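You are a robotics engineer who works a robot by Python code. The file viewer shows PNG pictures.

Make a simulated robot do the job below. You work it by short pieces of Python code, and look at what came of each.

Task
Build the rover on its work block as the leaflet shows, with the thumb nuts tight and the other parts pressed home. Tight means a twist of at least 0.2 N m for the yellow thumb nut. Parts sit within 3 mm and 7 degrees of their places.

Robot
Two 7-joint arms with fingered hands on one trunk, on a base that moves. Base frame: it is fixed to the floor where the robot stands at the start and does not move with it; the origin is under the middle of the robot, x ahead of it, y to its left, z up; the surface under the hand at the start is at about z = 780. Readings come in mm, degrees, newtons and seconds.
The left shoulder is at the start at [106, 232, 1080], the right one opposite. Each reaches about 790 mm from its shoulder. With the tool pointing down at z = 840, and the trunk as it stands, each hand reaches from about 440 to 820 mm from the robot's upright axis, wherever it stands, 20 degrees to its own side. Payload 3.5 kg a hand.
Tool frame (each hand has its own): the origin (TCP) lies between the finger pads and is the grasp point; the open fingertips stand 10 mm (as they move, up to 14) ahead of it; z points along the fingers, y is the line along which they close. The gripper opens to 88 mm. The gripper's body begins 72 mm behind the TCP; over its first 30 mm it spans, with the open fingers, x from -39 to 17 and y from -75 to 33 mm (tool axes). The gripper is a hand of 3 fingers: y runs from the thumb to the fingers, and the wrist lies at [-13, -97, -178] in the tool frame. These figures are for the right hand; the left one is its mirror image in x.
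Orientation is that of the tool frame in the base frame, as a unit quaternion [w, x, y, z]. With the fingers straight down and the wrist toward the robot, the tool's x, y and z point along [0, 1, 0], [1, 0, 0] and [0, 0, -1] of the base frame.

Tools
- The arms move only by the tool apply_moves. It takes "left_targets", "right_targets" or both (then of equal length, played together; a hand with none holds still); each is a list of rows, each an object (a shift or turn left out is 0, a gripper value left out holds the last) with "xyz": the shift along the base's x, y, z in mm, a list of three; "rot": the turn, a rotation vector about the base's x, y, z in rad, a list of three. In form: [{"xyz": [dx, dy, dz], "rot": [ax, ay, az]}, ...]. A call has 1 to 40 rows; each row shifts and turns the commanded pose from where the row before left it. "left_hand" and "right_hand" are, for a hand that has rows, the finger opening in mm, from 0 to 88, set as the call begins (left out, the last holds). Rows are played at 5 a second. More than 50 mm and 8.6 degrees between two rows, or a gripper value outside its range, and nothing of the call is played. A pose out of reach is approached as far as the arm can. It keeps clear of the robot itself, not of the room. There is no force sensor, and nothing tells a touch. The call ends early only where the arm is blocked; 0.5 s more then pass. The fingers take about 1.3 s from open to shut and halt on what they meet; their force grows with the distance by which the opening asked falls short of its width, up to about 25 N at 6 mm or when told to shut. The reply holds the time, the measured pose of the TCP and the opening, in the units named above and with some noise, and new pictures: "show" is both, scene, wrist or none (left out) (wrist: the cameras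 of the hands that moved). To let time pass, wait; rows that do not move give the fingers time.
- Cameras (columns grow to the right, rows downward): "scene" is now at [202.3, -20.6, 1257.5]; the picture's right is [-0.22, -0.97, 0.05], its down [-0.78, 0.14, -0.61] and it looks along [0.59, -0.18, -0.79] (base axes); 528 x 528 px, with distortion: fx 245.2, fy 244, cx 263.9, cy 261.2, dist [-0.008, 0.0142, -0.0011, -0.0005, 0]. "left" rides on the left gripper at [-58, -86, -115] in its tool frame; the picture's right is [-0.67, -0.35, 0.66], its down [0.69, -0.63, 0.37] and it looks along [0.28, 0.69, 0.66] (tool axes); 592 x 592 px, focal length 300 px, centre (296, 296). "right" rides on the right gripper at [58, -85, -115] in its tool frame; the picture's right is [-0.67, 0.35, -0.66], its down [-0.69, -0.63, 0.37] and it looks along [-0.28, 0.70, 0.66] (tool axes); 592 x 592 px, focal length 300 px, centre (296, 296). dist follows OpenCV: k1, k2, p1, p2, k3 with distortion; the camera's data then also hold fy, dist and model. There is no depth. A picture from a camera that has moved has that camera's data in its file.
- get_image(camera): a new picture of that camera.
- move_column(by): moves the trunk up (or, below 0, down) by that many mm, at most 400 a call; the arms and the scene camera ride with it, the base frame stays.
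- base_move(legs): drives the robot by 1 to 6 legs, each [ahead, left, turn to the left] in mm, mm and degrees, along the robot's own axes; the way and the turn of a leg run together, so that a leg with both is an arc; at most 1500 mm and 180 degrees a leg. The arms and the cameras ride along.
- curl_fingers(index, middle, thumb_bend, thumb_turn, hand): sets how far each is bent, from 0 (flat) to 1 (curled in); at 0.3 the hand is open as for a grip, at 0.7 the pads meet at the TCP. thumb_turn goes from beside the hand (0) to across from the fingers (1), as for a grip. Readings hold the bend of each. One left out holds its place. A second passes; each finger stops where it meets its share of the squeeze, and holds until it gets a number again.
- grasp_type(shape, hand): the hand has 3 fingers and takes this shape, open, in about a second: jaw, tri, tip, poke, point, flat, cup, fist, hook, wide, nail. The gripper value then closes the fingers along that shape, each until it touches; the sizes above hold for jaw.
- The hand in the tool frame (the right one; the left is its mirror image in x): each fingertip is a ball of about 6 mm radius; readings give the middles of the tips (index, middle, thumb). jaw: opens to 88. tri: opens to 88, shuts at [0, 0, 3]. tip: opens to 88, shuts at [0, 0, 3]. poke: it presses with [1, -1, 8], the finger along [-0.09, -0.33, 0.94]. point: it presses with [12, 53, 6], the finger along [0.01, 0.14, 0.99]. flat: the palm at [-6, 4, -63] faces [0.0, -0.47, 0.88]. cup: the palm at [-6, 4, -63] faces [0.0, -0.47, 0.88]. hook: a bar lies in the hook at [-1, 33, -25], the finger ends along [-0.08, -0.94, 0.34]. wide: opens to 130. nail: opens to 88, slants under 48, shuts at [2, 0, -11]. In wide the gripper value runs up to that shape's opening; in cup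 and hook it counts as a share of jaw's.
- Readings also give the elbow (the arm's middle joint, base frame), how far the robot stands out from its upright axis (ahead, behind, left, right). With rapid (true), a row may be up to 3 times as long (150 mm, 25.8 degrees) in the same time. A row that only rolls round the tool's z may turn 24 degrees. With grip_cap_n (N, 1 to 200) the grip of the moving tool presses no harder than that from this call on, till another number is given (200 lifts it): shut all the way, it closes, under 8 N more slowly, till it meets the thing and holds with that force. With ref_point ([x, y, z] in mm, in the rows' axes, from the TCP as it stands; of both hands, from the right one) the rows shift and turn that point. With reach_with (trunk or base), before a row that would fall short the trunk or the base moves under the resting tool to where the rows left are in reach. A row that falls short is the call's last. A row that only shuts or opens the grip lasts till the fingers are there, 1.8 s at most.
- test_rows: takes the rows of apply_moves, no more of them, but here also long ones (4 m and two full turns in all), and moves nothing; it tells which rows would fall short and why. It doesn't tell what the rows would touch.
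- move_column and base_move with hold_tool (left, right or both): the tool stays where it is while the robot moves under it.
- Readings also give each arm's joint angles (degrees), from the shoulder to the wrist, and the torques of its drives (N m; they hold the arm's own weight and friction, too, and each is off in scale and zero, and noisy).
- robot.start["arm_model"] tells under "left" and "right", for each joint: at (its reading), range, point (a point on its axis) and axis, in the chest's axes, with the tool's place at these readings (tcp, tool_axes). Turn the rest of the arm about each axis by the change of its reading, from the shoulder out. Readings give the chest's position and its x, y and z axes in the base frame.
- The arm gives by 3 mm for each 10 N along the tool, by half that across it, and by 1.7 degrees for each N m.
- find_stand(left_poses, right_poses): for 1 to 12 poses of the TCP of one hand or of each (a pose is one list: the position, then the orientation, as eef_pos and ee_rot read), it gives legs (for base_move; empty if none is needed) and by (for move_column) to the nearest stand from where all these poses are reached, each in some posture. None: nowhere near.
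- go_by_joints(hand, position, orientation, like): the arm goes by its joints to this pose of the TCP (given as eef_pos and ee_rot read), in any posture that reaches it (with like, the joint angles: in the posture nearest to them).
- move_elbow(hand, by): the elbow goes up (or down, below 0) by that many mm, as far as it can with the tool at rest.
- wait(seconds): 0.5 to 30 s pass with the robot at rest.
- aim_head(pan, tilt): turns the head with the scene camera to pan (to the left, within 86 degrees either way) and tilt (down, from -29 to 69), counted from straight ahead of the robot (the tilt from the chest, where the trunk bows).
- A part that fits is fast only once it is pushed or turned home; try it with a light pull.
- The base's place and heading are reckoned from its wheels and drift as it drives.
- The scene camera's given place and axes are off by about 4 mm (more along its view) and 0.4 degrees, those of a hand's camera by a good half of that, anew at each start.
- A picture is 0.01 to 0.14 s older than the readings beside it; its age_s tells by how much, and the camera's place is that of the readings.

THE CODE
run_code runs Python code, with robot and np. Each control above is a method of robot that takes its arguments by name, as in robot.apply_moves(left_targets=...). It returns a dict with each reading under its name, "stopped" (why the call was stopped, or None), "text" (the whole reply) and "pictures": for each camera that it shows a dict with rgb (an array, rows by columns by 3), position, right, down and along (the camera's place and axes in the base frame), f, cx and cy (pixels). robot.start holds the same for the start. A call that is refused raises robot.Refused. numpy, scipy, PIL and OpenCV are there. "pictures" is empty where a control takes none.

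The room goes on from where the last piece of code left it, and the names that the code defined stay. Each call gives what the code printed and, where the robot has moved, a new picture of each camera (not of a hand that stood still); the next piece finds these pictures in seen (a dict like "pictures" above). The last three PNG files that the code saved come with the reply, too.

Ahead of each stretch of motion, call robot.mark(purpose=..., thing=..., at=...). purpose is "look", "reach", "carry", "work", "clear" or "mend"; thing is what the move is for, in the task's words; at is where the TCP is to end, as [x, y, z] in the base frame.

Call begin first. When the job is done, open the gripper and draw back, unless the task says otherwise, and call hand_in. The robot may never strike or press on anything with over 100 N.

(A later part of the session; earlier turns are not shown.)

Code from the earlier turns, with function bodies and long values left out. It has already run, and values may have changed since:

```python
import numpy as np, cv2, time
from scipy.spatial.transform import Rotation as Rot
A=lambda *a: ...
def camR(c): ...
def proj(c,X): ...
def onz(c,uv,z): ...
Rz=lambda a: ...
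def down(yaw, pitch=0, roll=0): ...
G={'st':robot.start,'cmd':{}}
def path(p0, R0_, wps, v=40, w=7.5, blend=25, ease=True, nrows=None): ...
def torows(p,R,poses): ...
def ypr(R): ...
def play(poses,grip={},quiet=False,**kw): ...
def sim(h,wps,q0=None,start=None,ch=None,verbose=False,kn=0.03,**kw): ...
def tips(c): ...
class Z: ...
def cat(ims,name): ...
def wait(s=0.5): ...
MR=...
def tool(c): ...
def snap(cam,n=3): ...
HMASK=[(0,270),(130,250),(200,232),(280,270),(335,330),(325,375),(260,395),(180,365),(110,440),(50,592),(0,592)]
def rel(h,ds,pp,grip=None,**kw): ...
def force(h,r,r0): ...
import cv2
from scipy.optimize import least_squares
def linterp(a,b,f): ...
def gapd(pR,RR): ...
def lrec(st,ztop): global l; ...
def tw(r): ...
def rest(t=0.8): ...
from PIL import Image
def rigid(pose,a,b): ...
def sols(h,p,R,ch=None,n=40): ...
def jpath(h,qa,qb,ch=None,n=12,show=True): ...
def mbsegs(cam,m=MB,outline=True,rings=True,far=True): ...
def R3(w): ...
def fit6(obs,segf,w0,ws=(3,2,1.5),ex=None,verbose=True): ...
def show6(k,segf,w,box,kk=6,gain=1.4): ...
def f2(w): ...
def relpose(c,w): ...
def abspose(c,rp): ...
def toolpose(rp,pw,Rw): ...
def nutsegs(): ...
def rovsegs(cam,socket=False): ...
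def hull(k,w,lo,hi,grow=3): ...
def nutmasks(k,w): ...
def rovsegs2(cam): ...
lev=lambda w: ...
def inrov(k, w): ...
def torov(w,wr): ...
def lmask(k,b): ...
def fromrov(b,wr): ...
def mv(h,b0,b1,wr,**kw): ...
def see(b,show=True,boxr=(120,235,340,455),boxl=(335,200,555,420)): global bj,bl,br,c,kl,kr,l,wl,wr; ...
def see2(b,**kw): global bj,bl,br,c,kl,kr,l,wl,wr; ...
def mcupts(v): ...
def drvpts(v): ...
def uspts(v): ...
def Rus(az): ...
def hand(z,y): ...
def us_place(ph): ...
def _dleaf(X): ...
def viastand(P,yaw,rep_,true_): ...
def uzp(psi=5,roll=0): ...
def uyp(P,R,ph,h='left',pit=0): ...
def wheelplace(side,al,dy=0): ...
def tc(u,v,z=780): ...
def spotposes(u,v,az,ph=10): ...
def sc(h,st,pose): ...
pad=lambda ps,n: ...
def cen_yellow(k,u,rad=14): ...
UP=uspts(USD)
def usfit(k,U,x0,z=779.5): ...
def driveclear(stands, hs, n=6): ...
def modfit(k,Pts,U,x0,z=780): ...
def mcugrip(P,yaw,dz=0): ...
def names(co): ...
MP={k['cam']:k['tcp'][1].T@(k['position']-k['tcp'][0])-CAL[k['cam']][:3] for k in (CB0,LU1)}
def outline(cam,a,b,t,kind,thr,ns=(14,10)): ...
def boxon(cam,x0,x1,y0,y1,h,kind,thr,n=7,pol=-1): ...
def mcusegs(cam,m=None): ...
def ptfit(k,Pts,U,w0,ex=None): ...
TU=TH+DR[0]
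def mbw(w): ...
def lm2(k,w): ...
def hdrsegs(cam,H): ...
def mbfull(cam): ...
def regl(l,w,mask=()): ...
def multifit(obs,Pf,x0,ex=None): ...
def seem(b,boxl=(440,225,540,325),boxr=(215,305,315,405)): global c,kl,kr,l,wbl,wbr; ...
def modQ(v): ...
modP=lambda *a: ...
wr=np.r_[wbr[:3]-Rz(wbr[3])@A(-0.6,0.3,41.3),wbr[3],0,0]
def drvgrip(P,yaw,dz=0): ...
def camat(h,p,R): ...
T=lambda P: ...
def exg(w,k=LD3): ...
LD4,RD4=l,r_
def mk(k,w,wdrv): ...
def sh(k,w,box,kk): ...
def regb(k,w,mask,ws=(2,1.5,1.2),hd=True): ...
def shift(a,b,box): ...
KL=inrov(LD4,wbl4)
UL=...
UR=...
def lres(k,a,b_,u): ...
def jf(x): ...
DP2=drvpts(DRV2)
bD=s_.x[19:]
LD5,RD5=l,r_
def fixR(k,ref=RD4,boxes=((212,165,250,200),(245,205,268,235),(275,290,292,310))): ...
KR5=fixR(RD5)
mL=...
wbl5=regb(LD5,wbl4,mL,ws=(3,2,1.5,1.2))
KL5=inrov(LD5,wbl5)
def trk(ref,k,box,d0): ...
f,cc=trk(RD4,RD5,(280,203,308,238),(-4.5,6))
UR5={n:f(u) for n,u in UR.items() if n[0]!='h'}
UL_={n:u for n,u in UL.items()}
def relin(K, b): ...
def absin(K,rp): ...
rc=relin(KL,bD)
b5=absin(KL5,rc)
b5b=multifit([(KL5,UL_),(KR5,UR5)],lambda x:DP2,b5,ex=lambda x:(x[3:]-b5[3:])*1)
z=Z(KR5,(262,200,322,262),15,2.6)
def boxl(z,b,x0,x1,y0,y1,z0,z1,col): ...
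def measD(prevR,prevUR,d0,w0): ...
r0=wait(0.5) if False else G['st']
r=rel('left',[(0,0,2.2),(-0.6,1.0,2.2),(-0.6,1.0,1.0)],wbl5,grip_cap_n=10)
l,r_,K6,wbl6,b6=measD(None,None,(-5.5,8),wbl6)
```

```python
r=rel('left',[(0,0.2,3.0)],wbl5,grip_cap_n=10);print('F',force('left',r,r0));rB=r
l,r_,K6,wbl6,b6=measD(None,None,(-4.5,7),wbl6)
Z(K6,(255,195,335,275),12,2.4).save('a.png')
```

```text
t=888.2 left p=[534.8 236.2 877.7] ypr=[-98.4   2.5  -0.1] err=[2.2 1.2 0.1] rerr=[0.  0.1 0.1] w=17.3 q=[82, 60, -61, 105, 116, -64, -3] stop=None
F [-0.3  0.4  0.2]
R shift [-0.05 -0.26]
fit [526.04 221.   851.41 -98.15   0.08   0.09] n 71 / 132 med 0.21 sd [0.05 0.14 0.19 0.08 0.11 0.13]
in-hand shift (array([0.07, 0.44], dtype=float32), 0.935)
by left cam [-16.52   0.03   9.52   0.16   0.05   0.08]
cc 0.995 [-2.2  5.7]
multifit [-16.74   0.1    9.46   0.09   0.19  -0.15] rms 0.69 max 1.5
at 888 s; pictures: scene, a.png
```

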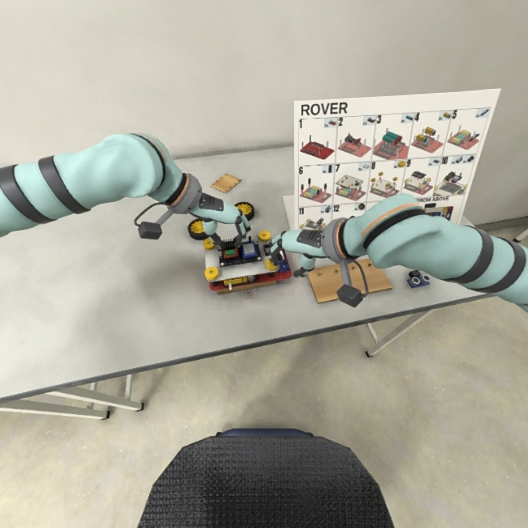

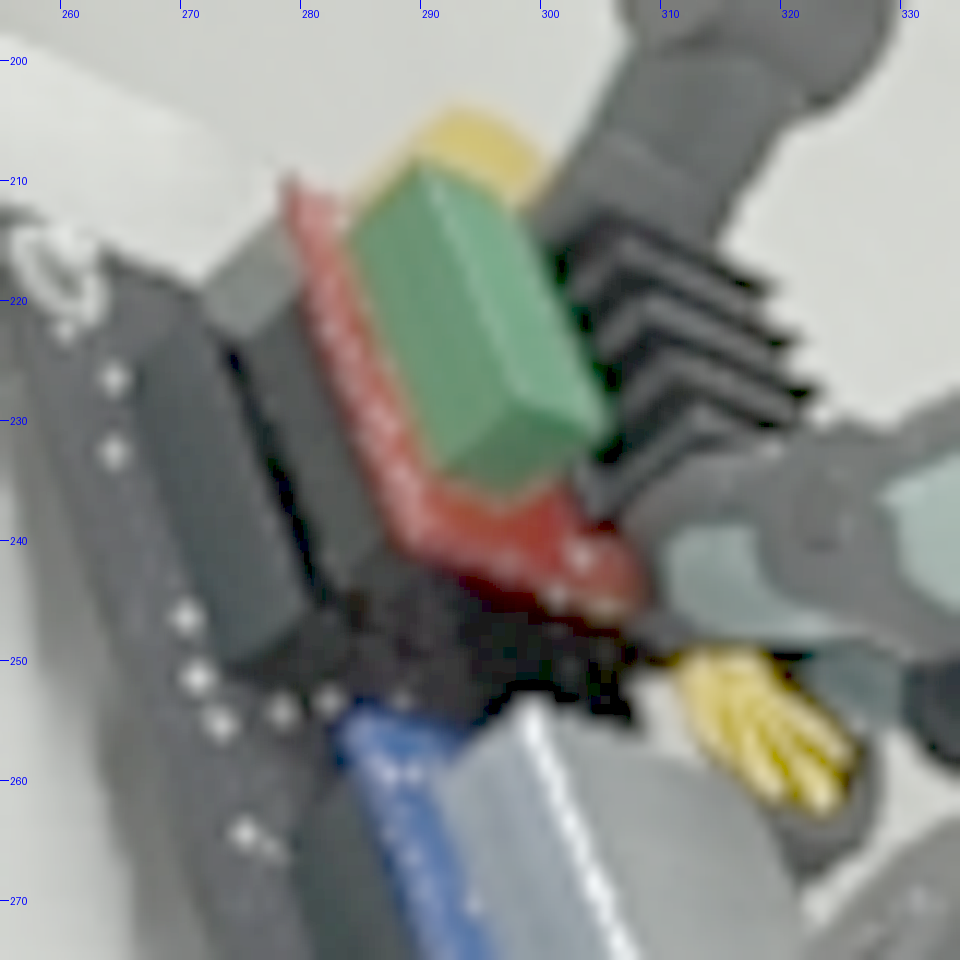

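```python
r=rel('left',[(-0.2,0.1,-1.6),(-0.2,0.1,-3.2),(-0.2,0.1,-4.8)],wbl5,grip_cap_n=10);print('F',force('left',r,rB))
l,r_,K6,wbl6,b6=measD(None,None,(-6,9),wbl6)
Z(K6,(255,195,335,275),12,2.4).save('a.png')
```

```text
t=889.1 left p=[533.5 237.2 874.5] ypr=[-98.4   2.5   0.1] err=[0.8 2.1 1.6] rerr=[ 0.  -0.1  0. ] w=17.3 q=[82, 59, -62, 105, 116, -64, -4] stop=None
F [ 0.2 -1.5 -1.3]
R shift [-0.02  0.04]
fit [525.17 221.55 852.28 -98.17   0.18   0.13] n 64 / 132 med 0.18 sd [0.05 0.14 0.19 0.08 0.11 0.13]
in-hand shift (array([0.19, 0.46], dtype=float32), 0.893)
by left cam [-16.96  -0.35   5.37   0.12  -0.04   0.22]
cc 0.993 [-6.7  8.5]
multifit [-17.36  -0.37   5.46   0.09   0.09   0.02] rms 0.67 max 1.6
at 889 s; pictures: scene, left, a.png
```

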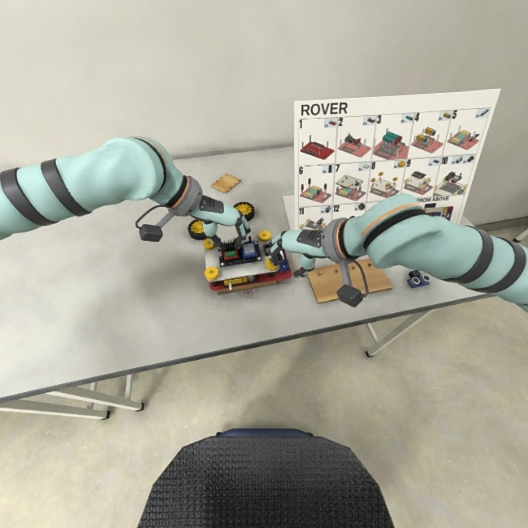

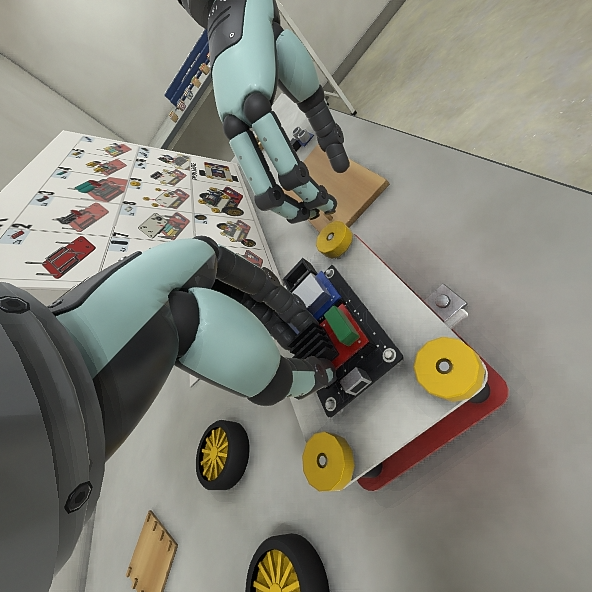

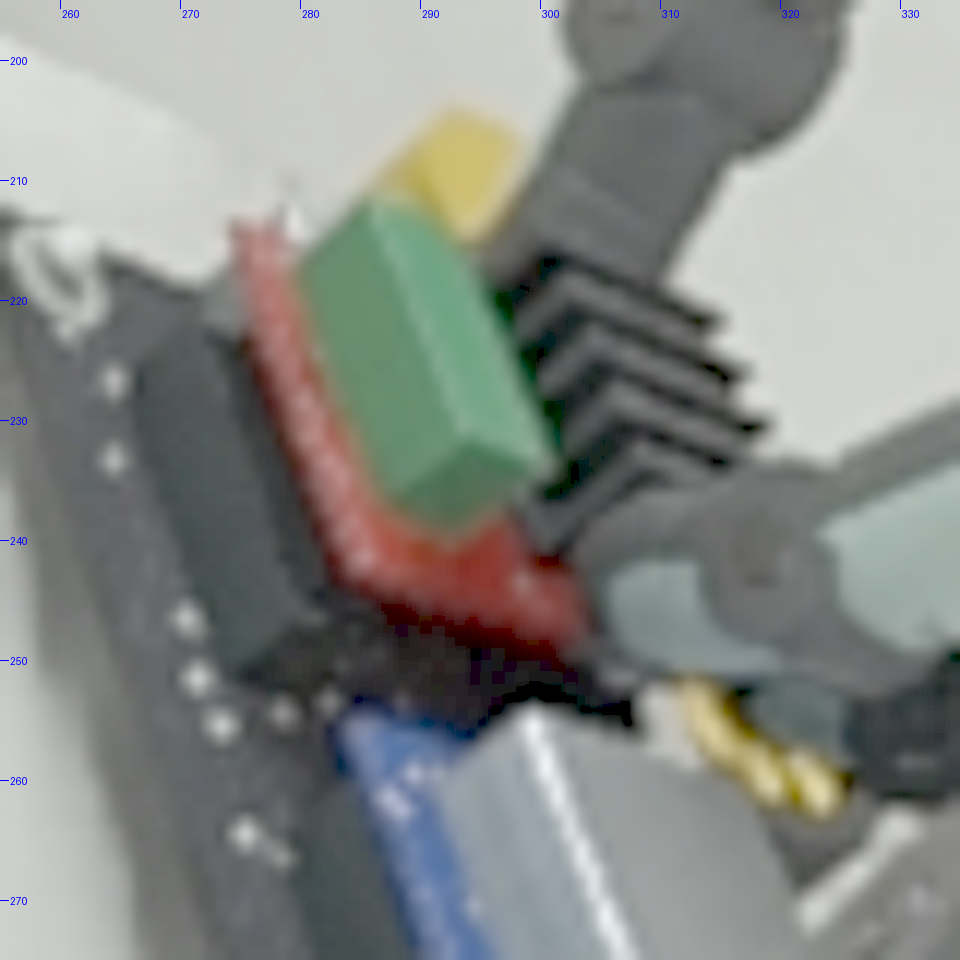

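```python
r=rel('left',[(0.1,0.1,-2),(0.2,0.2,-4),(0.2,0.2,-6),(0.2,0.2,-8),(0.2,0.2,-9.3)],wbl5,grip_cap_n=10);print('F',force('left',r,rB))
l,r_,K6,wbl6,b6=measD(None,None,(-10.5,12.5),wbl6)
Z(K6,(255,195,335,275),12,2.4).save('a.png')
```

```text
t=890.3 left p=[533.4 236.4 869.3] ypr=[-98.4   2.5   0.2] err=[0.5 1.5 5.8] rerr=[ 0.  -0.1  0.1] w=17.5 q=[81, 59, -62, 105, 115, -63, -4] stop=None
F [ -0.8  -4.1 -14.9]
R shift [0.55 0.56]
fit [525.17 220.81 851.3  -98.11   0.14   0.1 ] n 66 / 132 med 0.2 sd [0.05 0.15 0.2  0.08 0.11 0.13]
in-hand shift (array([-0.5 ,  0.13], dtype=float32), 0.836)
by left cam [-16.82  -0.46   1.2    0.15   0.01   0.3 ]
cc 0.989 [-9.7 12.4]
multifit [-17.05  -0.38   1.63   0.11   0.13   0.11] rms 0.64 max 1.5
at 890 s; pictures: scene, left, a.png
```

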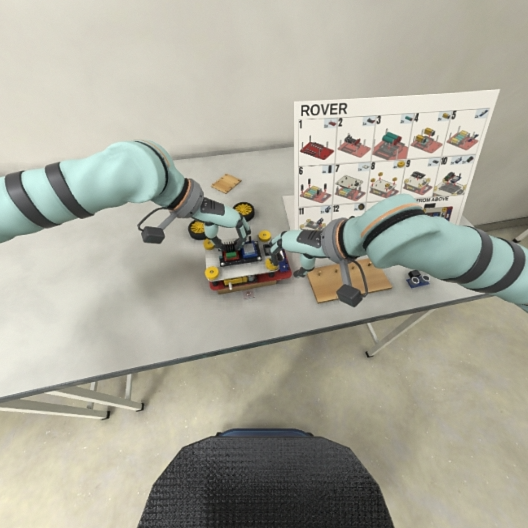

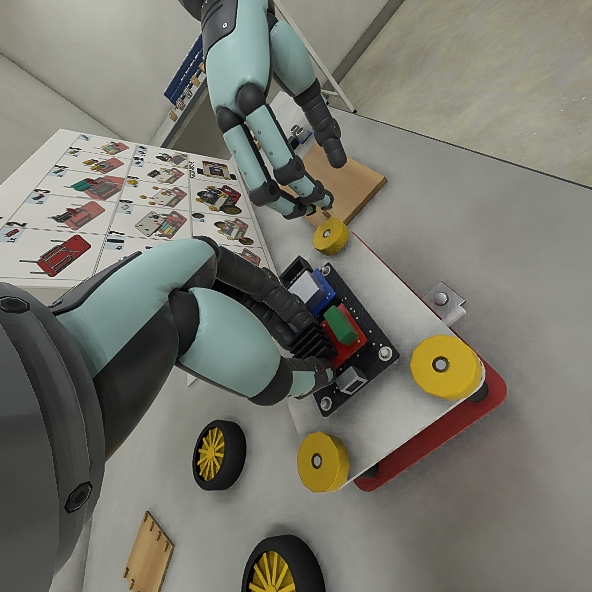

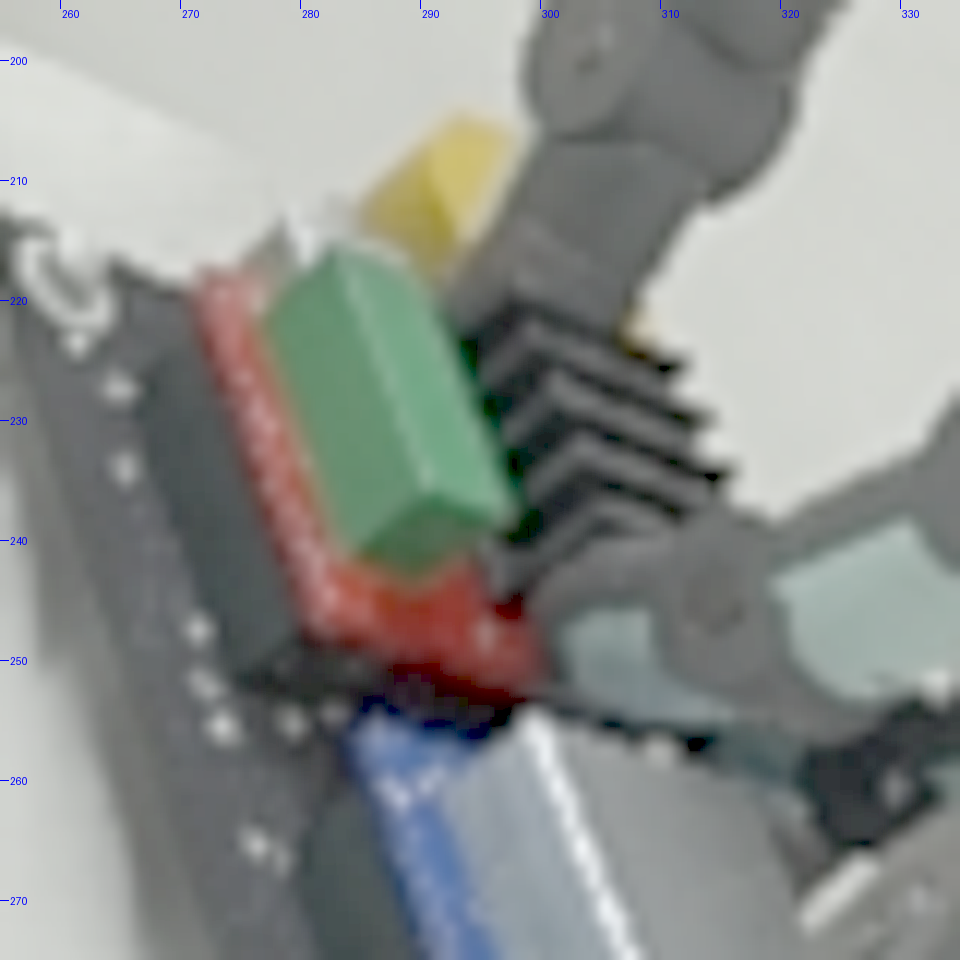

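```python
r=rel('left',[(0,0,2.5),(0,0,5),(0,0,7.0)],wbl5,grip_cap_n=10);print('F',force('left',r,rB))
l,r_,K6,wbl6,b6=measD(None,None,(-10,12.5),wbl6)
Z(K6,(255,195,335,275),12,2.4).save('a.png')
```

```text
t=891.0 left p=[534.1 235.9 869.5] ypr=[-98.3   2.3  -0.1] err=[ 1.3  1.  -1.1] rerr=[0.2 0.1 0.1] w=17.2 q=[82, 59, -62, 105, 115, -64, -4] stop=None
F [ 1.  -0.3  0.5]
R shift [-0.07 -0.  ]
fit [525.75 220.1  850.89 -98.1    0.2    0.09] n 66 / 132 med 0.19 sd [0.05 0.15 0.2  0.08 0.11 0.13]
in-hand shift (array([0.22, 0.13], dtype=float32), 0.847)
by left cam [-17.08  -0.39   1.78   0.16   0.06   0.05]
cc 0.991 [-10.2  11.8]
multifit [-17.15  -0.42   1.62   0.15   0.14  -0.13] rms 0.65 max 1.7
at 891 s; pictures: scene, a.png
```

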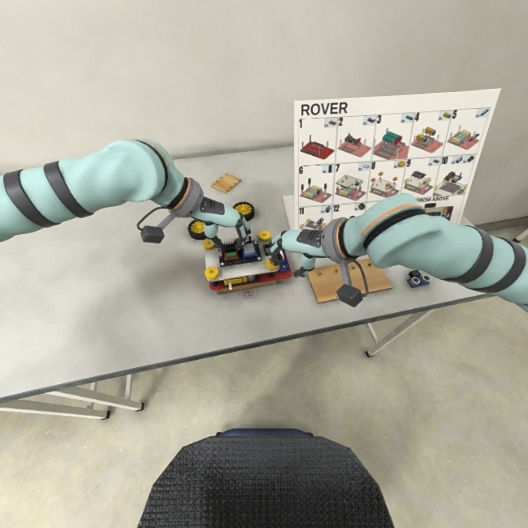

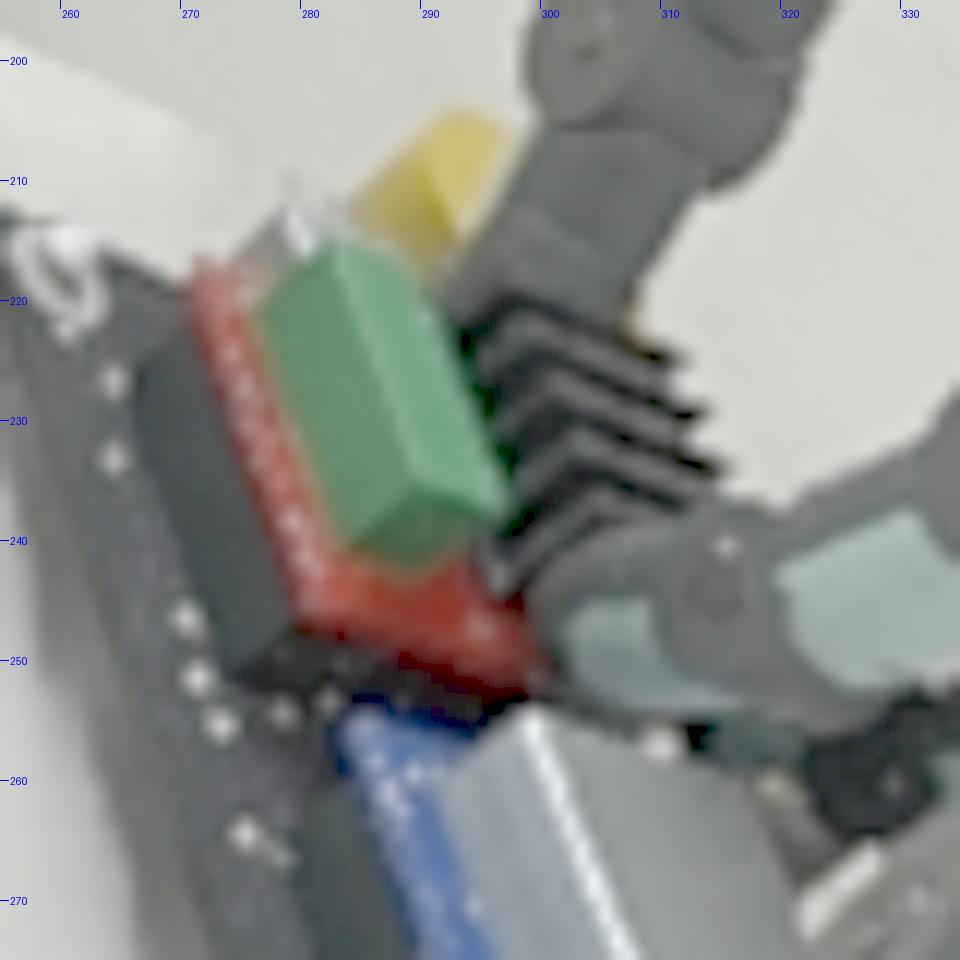

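```python
r=rel('left',[(0,0,1.2)],wbl5,grip_cap_n=10);print('F',force('left',r,rB))
l,r_,K6,wbl6,b6=measD(None,None,(-10,12),wbl6)
Z(K6,(255,195,335,275),12,2.4).save('a.png')
```

```text
t=891.4 left p=[534.3 235.9 869.8] ypr=[-98.3   2.4  -0.1] err=[ 1.5  1.  -1.9] rerr=[0.1 0.1 0.2] w=16.6 q=[82, 59, -62, 105, 115, -64, -4] stop=None
F [ 1.2 -1.4  1.9]
R shift [-0.29  0.36]
fit [525.8  220.36 851.12 -98.09   0.16   0.09] n 65 / 132 med 0.2 sd [0.05 0.15 0.2  0.08 0.11 0.13]
in-hand shift (array([0.58, 0.03], dtype=float32), 0.834)
by left cam [-16.9   -0.21   1.9    0.17   0.07   0.03]
cc 0.991 [-10.4  12.1]
multifit [-17.06  -0.44   1.7    0.11   0.22  -0.17] rms 0.62 max 1.4
at 891 s; pictures: scene, a.png
```

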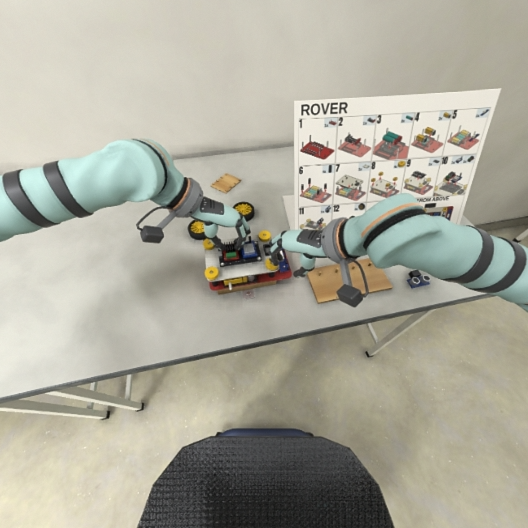

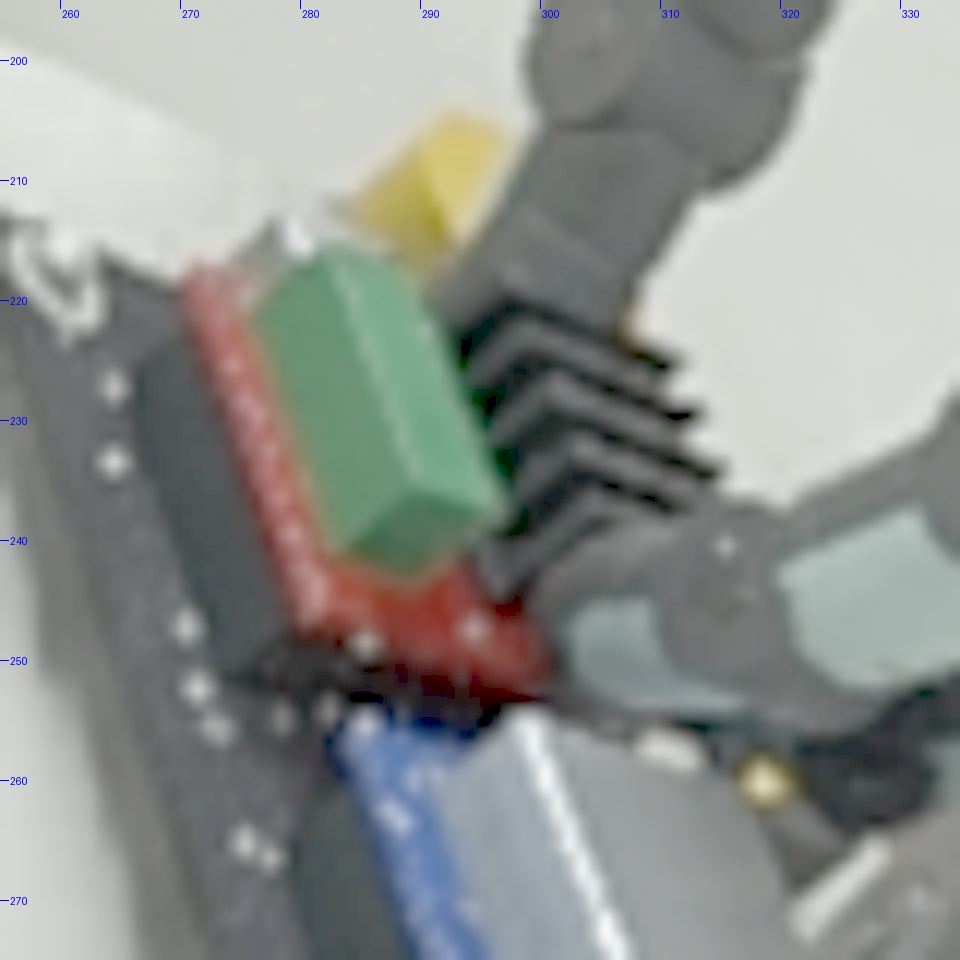

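```python
s=snap('scene')
print(UP)
print('TU',TU, tc(-585,245,780))
box=(395,258,443,300);Z(s,box,20,1.5,ticks=5).save('a.png')
Image.fromarray(s['rgb']).resize((1056,1056),Image.BICUBIC).save('b.png')
for n in ('HMASK','MH36','MRH','HR'): print(n,globals()[n])
```

```text
{'btA': (np.float64(1.1242668179614275), np.float64(21.902231102599167), np.float64(33.464645421075424)), 'bbA': (np.float64(1.1242668179614275), np.float64(21.902231102599167), np.float64(13.026663959774307)), 'bbB': (np.float64(1.1242668179614275), np.float64(-21.902231102599167), np.float64(13.026663959774307)), 'btB': (np.float64(1.1242668179614275), np.float64(-21.902231102599167), np.float64(33.464645421075424)), 'dA': (np.float64(13.218988857045376), np.float64(12.71490904744907), np.float64(23.550422167071964)), 'dB': (np.float64(13.218988857045376), np.float64(-12.71490904744907), np.float64(23.550422167071964)), 'ptA': (np.float64(10.901221163855089), np.float64(8.469379997972739), np.float64(12.513229184760824)), 'ptB': (np.float64(10.901221163855089), np.float64(-8.469379997972739), np.float64(12.513229184760824)), 'pbA': (np.float64(10.901221163855089), np.float64(8.469379997972739), 0), 'pbB': (np.float64(10.901221163855089), np.float64(-8.469379997972739), 0), 'qA': (0, np.float64(8.469379997972739), 0), 'qB': (0, np.float64(-8.469379997972739), 0)}
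TU -7.580626990273355 [ 385.58 -143.28  780.  ]
HMASK [(0, 270), (130, 250), (200, 232), (280, 270), (335, 330), (325, 375), (260, 395), (180, 365), (110, 440), (50, 592), (0, 592)]
MH36 [[(238, 408), (255, 382), (298, 376), (312, 365), (330, 338), (360, 310), (420, 290), (420, 425), (312, 440), (280, 440), (245, 425)], [(278, 312), (325, 260), (400, 230), (400, 335), (320, 345), (298, 348), (278, 328)]]
MRH [[(236, 362), (263, 318), (280, 315), (325, 262), (400, 235), (400, 440), (300, 425), (270, 405), (254, 392)]]
HR [[(225, 385), (255, 365), (280, 325), (300, 290), (390, 235), (592, 330), (592, 592), (520, 520), (440, 385), (340, 430), (300, 418), (255, 400)]]
at 891 s; pictures: a.png, b.png
```

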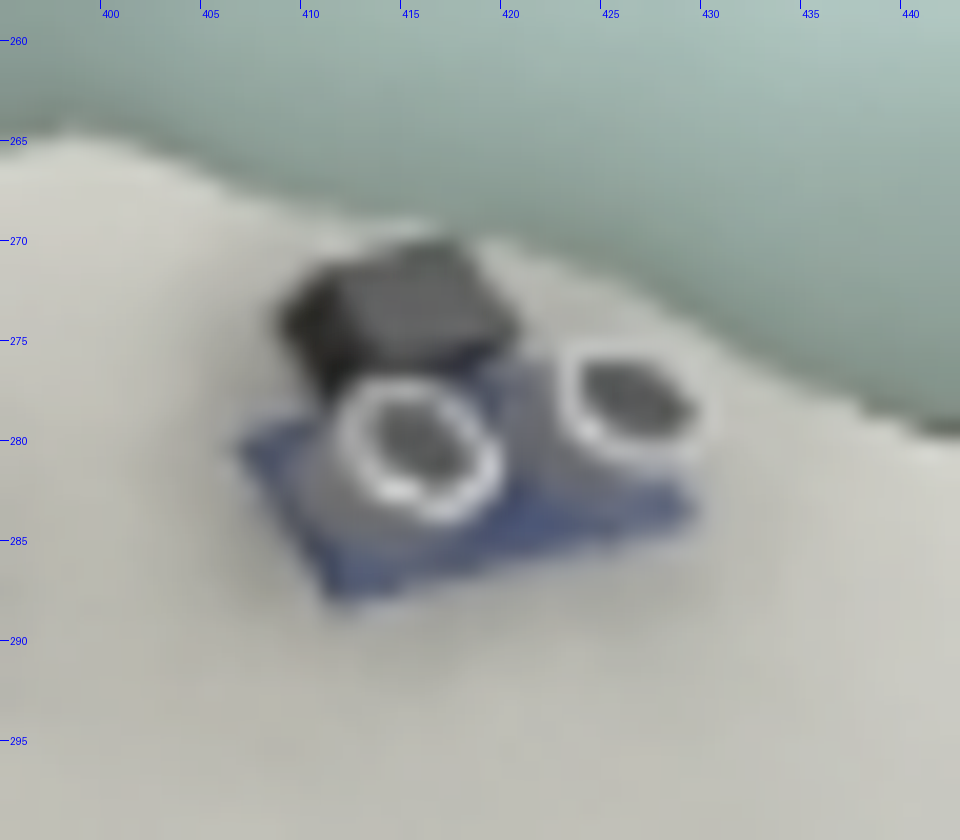

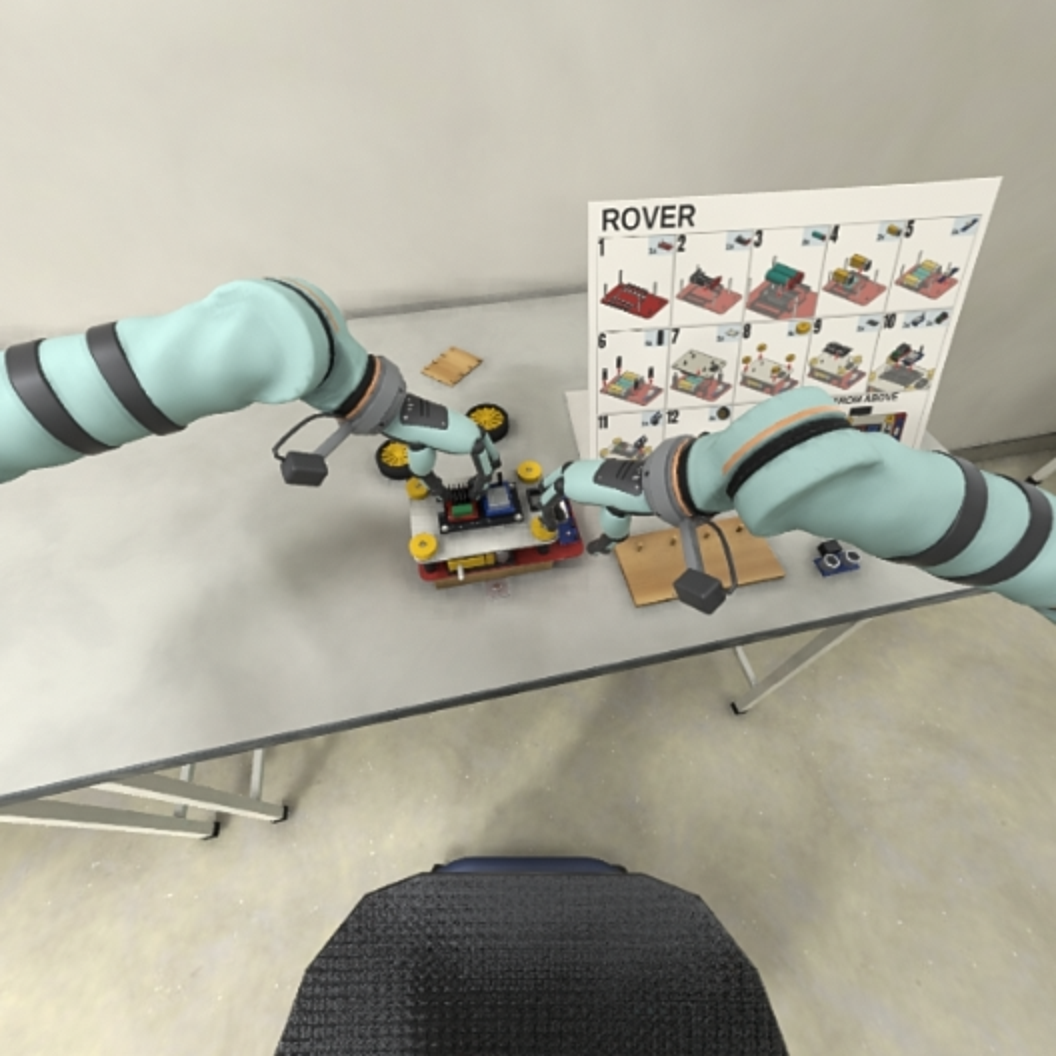

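```python
Us={'btA':(411.5,288.3),'btB':(430.5,284),'bbA':(406.7,280.3),'dA':(416,280.3),'dB':(426.8,278),'pbA':(411.7,271),'pbB':(417.7,269.7),'ptB':(421,274.5)}
xu=usfit(s,Us,A(385,-143,-185));PU=A(xu[0],xu[1],779.5);RU=Rus(xu[2])
# scene-camera offset from the rover
for nm,P,u in (('nut rn',(-58,-36,44.2),(211.7,271.7)),('nut rf',(-58,36,44.2),(209.2,242.7))):
    print(nm,(onz(s,u,wr[2]+44.2)-(wr[:3]+R3(wr)@A(P))).round(1))
def uyp2(P,R,ph,off=3.3,xx=9.6):
    a=np.radians(ph);Rt=R@hand((-np.cos(a),0,-np.sin(a)),(0,1,0));return P+R@A(xx,0,23.6)-Rt[:,2]*3.0+Rt[:,0]*off,Rt
for ph in (10,15,20):
    pk,Rk=uyp2(PU,RU,ph);pp,Rp=uyp2(*fromrov((52.4,0,33.8,0,0,0),wr),ph)
    print('ph',ph,pk.round(),ypr(Rk).round(),pp.round())
    p0,R0_=G['cmd']['right']
    q=sim('right',[(p0+A(-20,-40,12),None),(pk-Rk[:,2]*55,Rk),(pk,Rk)])
    q=sim('right',[(pk+A(0,0,60),Rk),(pp+A(-25,-70,45),Rp),(pp+A(0,0,22),Rp),(pp,Rp)],q0=q,start=(pk,Rk))
```

```text
[ 393.7 -152.2 -186.5] 0.8
nut rn [ 1.8 -4.8  0. ]
nut rf [ 4.9 -5.6  0. ]
ph 10 [ 367. -149.  791.] [ 83.  -0. -10.] [515. 159. 871.]
sim right rows 11 ok True clear leaf/wall/table [121. 548.  56.] jointmargin 14 q [ 37.  75. -25.  92. 141. -91. -65.] elbow [  52. -213.  987.]
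sim right rows 22 ok True clear leaf/wall/table [ 60. 466.  53.] jointmargin 9 q [ 41.  41. -33. 105.  97. -29.  50.] elbow [ 135. -121.  854.]
ph 15 [ 366. -149.  791.] [ 83.   0. -15.] [515. 159. 871.]
sim right rows 11 ok True clear leaf/wall/table [124. 548.  55.] jointmargin 14 q [ 32.  75. -21.  94. 138. -86. -70.] elbow [  36. -213.  984.]
sim right rows 22 ok True clear leaf/wall/table [ 64. 466.  67.] jointmargin 13 q [ 45.  45. -38. 107.  89. -28.  59.] elbow [ 143. -137.  876.]
ph 20 [ 366. -149.  791.] [ 83.  -0. -20.] [515. 159. 872.]
sim right rows 11 ok True clear leaf/wall/table [126. 548.  53.] jointmargin 14 q [ 27.  76. -17.  97. 136. -81. -75.] elbow [  21. -211.  981.]
sim right rows 22 ok True clear leaf/wall/table [ 68. 466.  71.] jointmargin 18 q [ 48.  47. -40. 108.  82. -30.  68.] elbow [ 151. -146.  893.]
at 891 s; pictures: none, as the robot has not moved
```

```python
wl=np.r_[wbl6[:3]-R3(wbl6)@A(-0.6,0.3,41.3),wbl6[3],0,0];print(wl)
from matplotlib.path import Path as MPath
```

```text
[525.5  219.91 809.81 -98.09   0.     0.  ]
Traceback (most recent call last):
  File "code569", line 2, in <module>
    from matplotlib.path import Path as MPath
ModuleNotFoundError: No module named 'matplotlib'
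at 891 s; pictures: none, as the robot has not moved
```

```python
wl=np.r_[wbl6[:3]-R3(wbl6)@A(-0.6,0.3,41.3),wbl6[3],0,0]
def camL(p,R):
    M=R@MR['left'];d=dict(LD5);d['position']=p+R@MP['left'];d['right'],d['down'],d['along']=M.T;d.pop('tcp',None);return d
hm=np.float32(HMASK)
Pts={'sockN':(58,-11,43),'sockF':(58,11,43),'topN':(52,-22,80),'topF':(52,22,80),'botN':(52,-22,58),'ringNF':(36,-20,41),'ringNR':(-37,-20,41),'ringFR':(-37,20,41)}
for b,yaw,pit in (((-20,0,95),0,3),((-20,10,95),15,3),((-25,20,90),20,5),((-20,20,90),30,0),((-30,25,90),10,10),((-10,20,95),35,10),((-25,0,90),25,10)):
    p=wl[:3]+R3(wl)@A(b);R=down(wl[3]+yaw,pit);k=camL(p,R)
    o={n:round(-cv2.pointPolygonTest(hm,tuple(map(float,proj(k,wl[:3]+R3(wl)@A(P)))),True)) for n,P in Pts.items()}
    print(b,yaw,pit,'cam',(R3(wl).T@(k['position']-wl[:3])).round(),o)
    q=sim('left',[(p,R)])
```

```text
(-20, 0, 95) 0 3 cam [-111.  -58.  205.] {'sockN': 22, 'sockF': -4, 'topN': 28, 'topF': -31, 'botN': 33, 'ringNF': 31, 'ringNR': 80, 'ringFR': 53}
sim left rows 1 ok True clear leaf/wall/table [171. 439. 170.] jointmargin 38 q [ 84.  61. -60. 106. 119. -66.  -1.] elbow [ 488.  621. 1055.]
(-20, 10, 95) 15 3 cam [-93. -70. 205.] {'sockN': 60, 'sockF': 32, 'topN': 69, 'topF': 7, 'botN': 71, 'ringNF': 64, 'ringNR': 95, 'ringFR': 48}
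sim left rows 4 ok True clear leaf/wall/table [154. 437. 142.] jointmargin 33 q [ 85.  62. -61. 111. 105. -63.  20.] elbow [ 486.  627. 1061.]
(-25, 20, 90) 20 5 cam [-95. -67. 197.] {'sockN': 84, 'sockF': 55, 'topN': 96, 'topF': 31, 'botN': 97, 'ringNF': 87, 'ringNR': 105, 'ringFR': 46}
sim left rows 5 ok True clear leaf/wall/table [153. 437. 141.] jointmargin 32 q [ 83.  63. -61. 112.  99. -60.  25.] elbow [ 483.  636. 1055.]
(-20, 20, 90) 30 0 cam [-65. -73. 205.] {'sockN': 97, 'sockF': 68, 'topN': 110, 'topF': 44, 'botN': 110, 'ringNF': 95, 'ringNR': 107, 'ringFR': 43}
sim left rows 6 ok True clear leaf/wall/table [152. 438. 140.] jointmargin 32 q [ 88.  61. -65. 112.  94. -67.  43.] elbow [ 490.  617. 1071.]
(-30, 25, 90) 10 10 cam [-122.  -50.  188.] {'sockN': 74, 'sockF': 46, 'topN': 86, 'topF': 23, 'botN': 88, 'ringNF': 82, 'ringNR': 107, 'ringFR': 53}
sim left rows 4 ok True clear leaf/wall/table [154. 434. 142.] jointmargin 36 q [ 77.  64. -55. 108. 110. -57.   2.] elbow [ 477.  646. 1036.]
(-10, 20, 95) 35 10 cam [-62. -87. 193.] {'sockN': 99, 'sockF': 69, 'topN': 109, 'topF': 45, 'botN': 109, 'ringNF': 103, 'ringNR': 131, 'ringFR': 71}
sim left rows 7 ok True clear leaf/wall/table [152. 438. 140.] jointmargin 25 q [ 82.  62. -61. 119.  78. -62.  55.] elbow [ 484.  632. 1050.]
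(-25, 0, 90) 25 10 cam [-95. -97. 188.] {'sockN': 67, 'sockF': 40, 'topN': 74, 'topF': 17, 'botN': 76, 'ringNF': 65, 'ringNR': 76, 'ringFR': 36}
sim left rows 6 ok True clear leaf/wall/table [154. 439. 140.] jointmargin 24 q [ 79.  66. -59. 120.  86. -56.  38.] elbow [ 474.  655. 1049.]
at 891 s; pictures: none, as the robot has not moved
```

```python
PU=A(xu[0]-3.3,xu[1]+5.2,779.5);PH=17
pk,Rk=uyp2(PU,RU,PH)
pLo=wl[:3]+R3(wl)@A(-22,20,92);RLo=down(wl[3]+25,10)
robot.mark(purpose='clear',thing='red motor driver',at=[float(v) for v in pLo])
r=rel('left',[(-0.3,0,-1.6),(-1.2,0,-1.6)],wbl5,grip=24.5,grip_cap_n=10);print(r['left_fingertips'])
pl,Rl=G['cmd']['left'];p0,R0_=G['cmd']['right']
psl=path(pl,Rl,[(pl+Rz(wl[3])@A(-1,0,20),Rl),(pLo,RLo)],v=12,blend=5)
pre=pk-Rk[:,2]*45
psr=path(p0,R0_,[(p0+A(-20,-45,10),linterp((p0,R0_),(pre,Rk),0.15)[1]),(pre+A(0,25,22),Rk),(pre,Rk)],v=36,blend=25)
def trows(poses):
    return robot.test_rows(**{h+'_targets':torows(*G['cmd'][h],ps) for h,ps in poses.items()})['text']
n=max(len(psl),len(psr));print(n,trows({'left':pad(psl,n),'right':pad(psr,n)}))
```

```text
t=892.2 left p=[532.1 238.3 870.5] ypr=[-98.4   2.6   0.1] err=[-0.9  2.2  0.3] rerr=[-0.1 -0.   0.1] w=22.2 q=[81, 60, -61, 105, 115, -63, -4] stop=None
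[[-4.6, 16.0, 3.4], [9.3, 16.9, 2.7], [0.2, -17.5, 1.7]]
11 every row is in reach
left fingertips at the last pose, as now bent (base frame): [[548.0, 223.0, 903.0], [562.0, 226.0, 903.0], [543.0, 256.0, 898.0]]
right fingertips at the last pose, as now bent (base frame): [[349.0, -122.0, 831.0], [363.0, -123.0, 836.0], [349.0, -165.0, 833.0]]
at 892 s; pictures: scene, left
```

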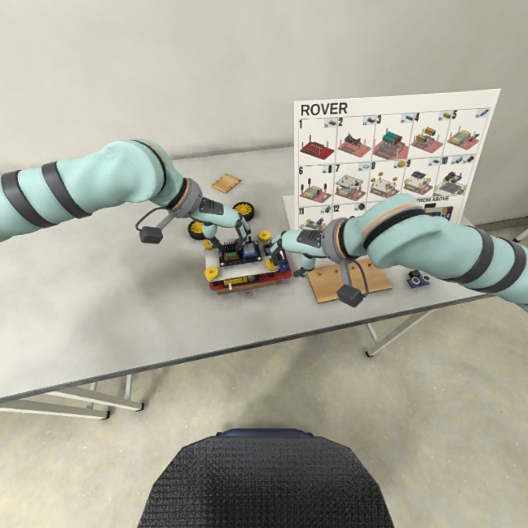

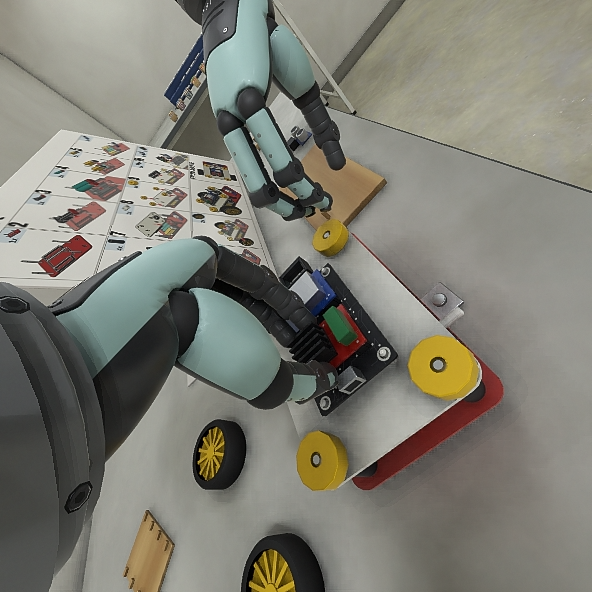

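```python
l=snap('left');w=regb(l,wbl6,mL,ws=(3,2,1.5,1.2));t=(tips(l)-w[:3])@R3(w);print((t-A(-17,-0.3,0)).round(1))
dx=-((t[0,0]+t[1,0])/2+t[2,0]+34)/2;print('centre by',dx)
psl=path(pl,Rl,[(pl+Rz(wl[3])@A(dx*0.7,0,3),Rl),(pl+Rz(wl[3])@A(dx*0.7,0,20),Rl),(pLo,RLo)],v=9,blend=2)
n=max(len(psl),len(psr));print(len(psl),len(psr))
```

```text
fit [524.67 221.35 851.15 -98.21   0.14   0.08] n 65 / 132 med 0.18 sd [0.05 0.15 0.2  0.08 0.11 0.13]
[[ 15.3   0.6  16.6]
 [ 16.2  14.5  17.4]
 [-18.3   5.5  16.8]]
centre by 1.2743543716020724
8 11
at 892 s; pictures: none, as the robot has not moved
```

```python
psl=[(pl+Rz(wl[3])@A(1.2,0,0.8),Rl)]+path(pl+Rz(wl[3])@A(1.2,0,0.8),Rl,[(pl+Rz(wl[3])@A(1.0,0,20),Rl),(pLo,RLo)],v=8,blend=3)
robot.mark(purpose='reach',thing='ultrasonic sensor',at=[float(v) for v in pk])
r=play({'left':psl,'right':psr},{'right':56},grip_cap_n=12)
l=snap('left');r_=snap('right');RU1=r_;LO1=l
Z(l,(270,200,430,400),5,1.6).save('a.png')
box=(200,290,340,430);z=Z(r_,box,7,1.5)
for n,p in UP.items(): z.dot(PU+RU@A(p))
z.save('b.png')
```

```text
t=895.5 left p=[549.7 240.5 903.6] ypr=[-73.4   9.9  -0.2] err=[1.3 1.6 1.8] rerr=[ 0.   0.2 -0.3] w=24.1 q=[82, 67, -62, 116, 89, -52, 32] stop=None
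t=895.5 right p=[ 350.4 -140.3  836.1] ypr=[ 83.6   0.1 -16.8] err=[0.5 2.1 2.1] rerr=[0.1 0.1 0.1] w=54.9 q=[29, 84, -17, 102, 143, -82, -70] stop=None
at 896 s; pictures: scene, right, left, a.png, b.png
```

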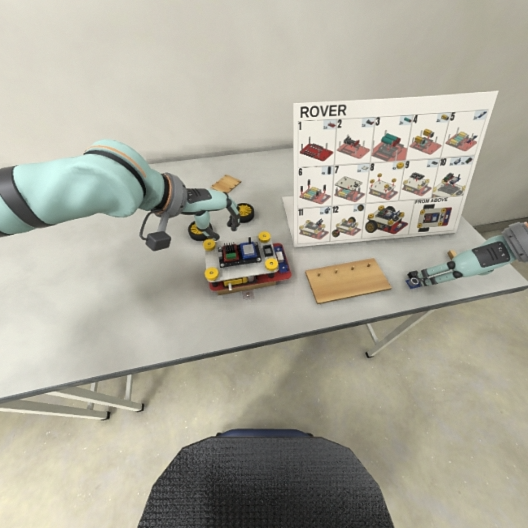

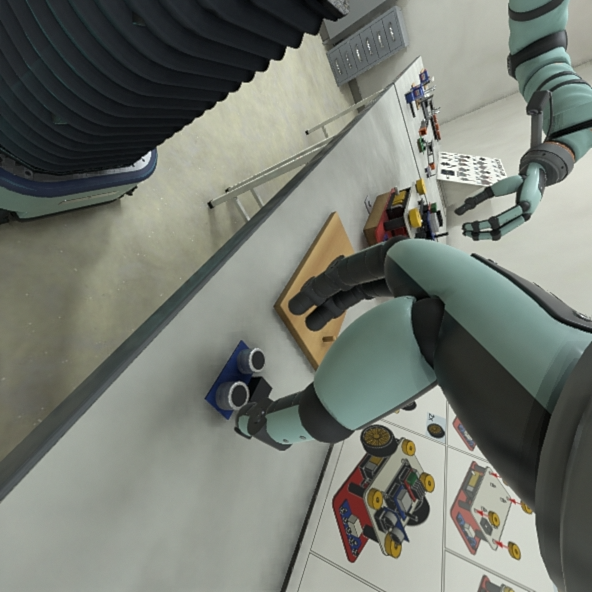

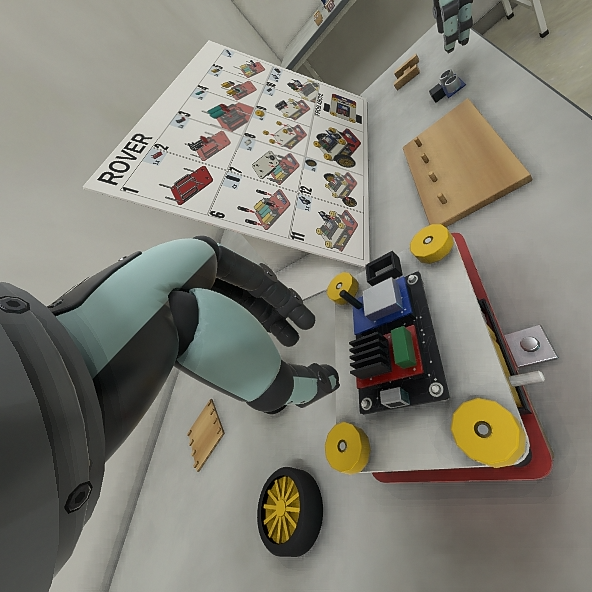

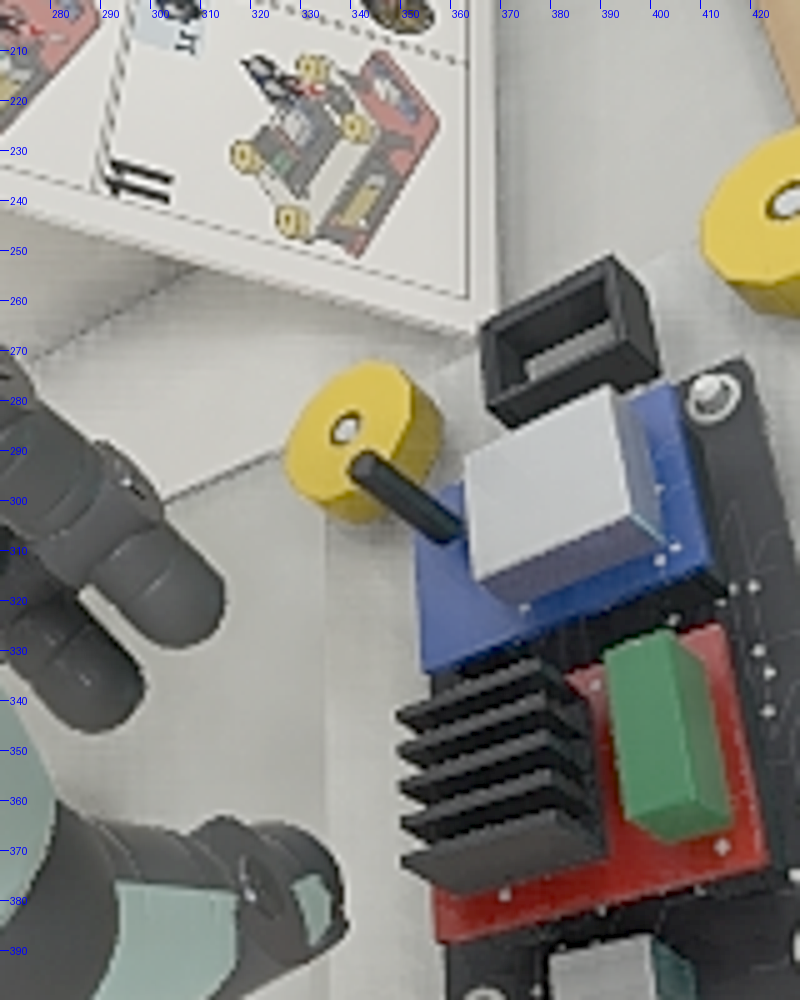

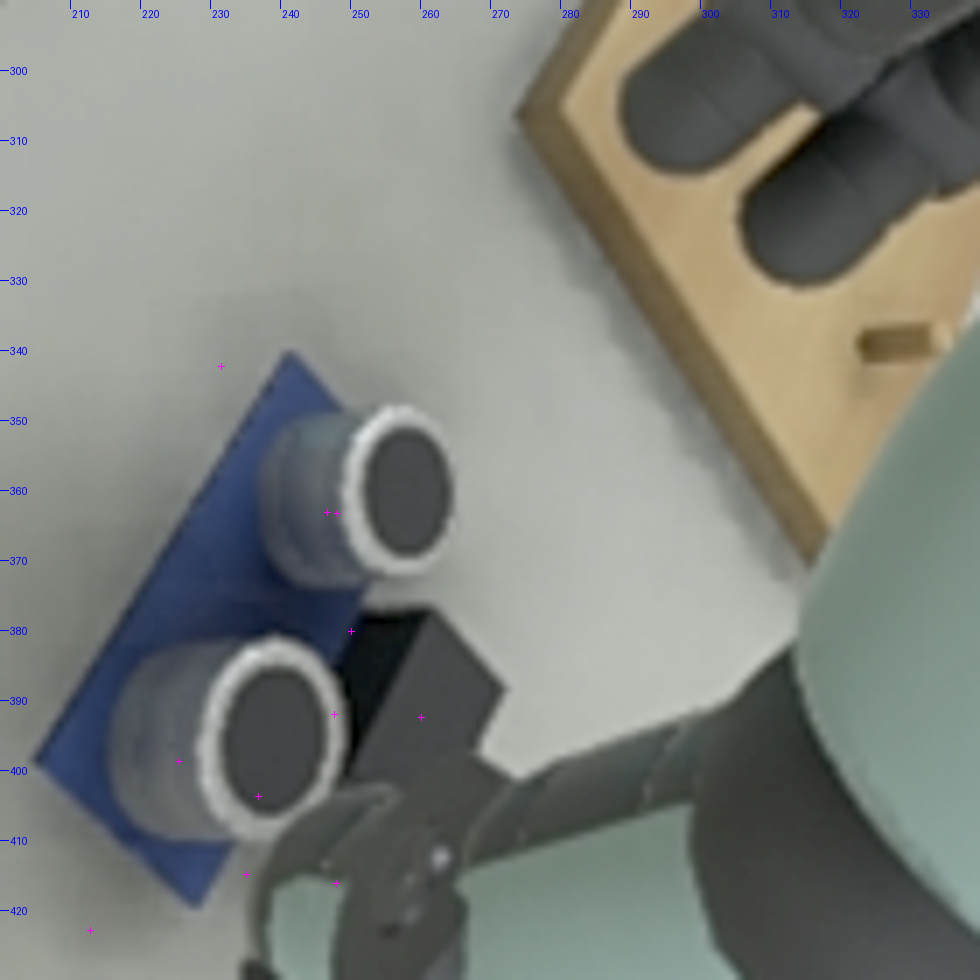

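```python
UU1={'btA':(241.3,339.8),'btB':(204.7,398.8),'bbB':(228,420),'dA':(258,360.3),'dB':(239,395.5),'ptA':(261.7,376.7),'pbA':(272.5,388.3)}
xu=usfit(RU1,UU1,A(390,-147,-186),z=780)
def usfit3(k,U,x0):
    s_=least_squares(lambda w:np.concatenate([proj(k,w[:3]+Rus(w[3])@A(UP[n]))-A(u) for n,u in U.items()]),x0);print(s_.x.round(1),s_.fun.round(1));return s_.x
xu3=usfit3(RU1,UU1,A(xu[0],xu[1],780,xu[2]))
Z(RU1,(195,330,285,430),10,1.7).save('a.png')
print(tool(RU1)[0])
```

```text
[ 397.8 -139.7 -184.1] 2.1
[ 393.5 -142.2  785.  -184.4] [ 0.8 -0.4  0.8  0.7 -1.1 -0.3  0.2 -0.4  0.2  0.5 -0.  -0.2 -0.9 -0. ]
[ 350.37 -140.27  836.12]
at 896 s; pictures: a.png
```

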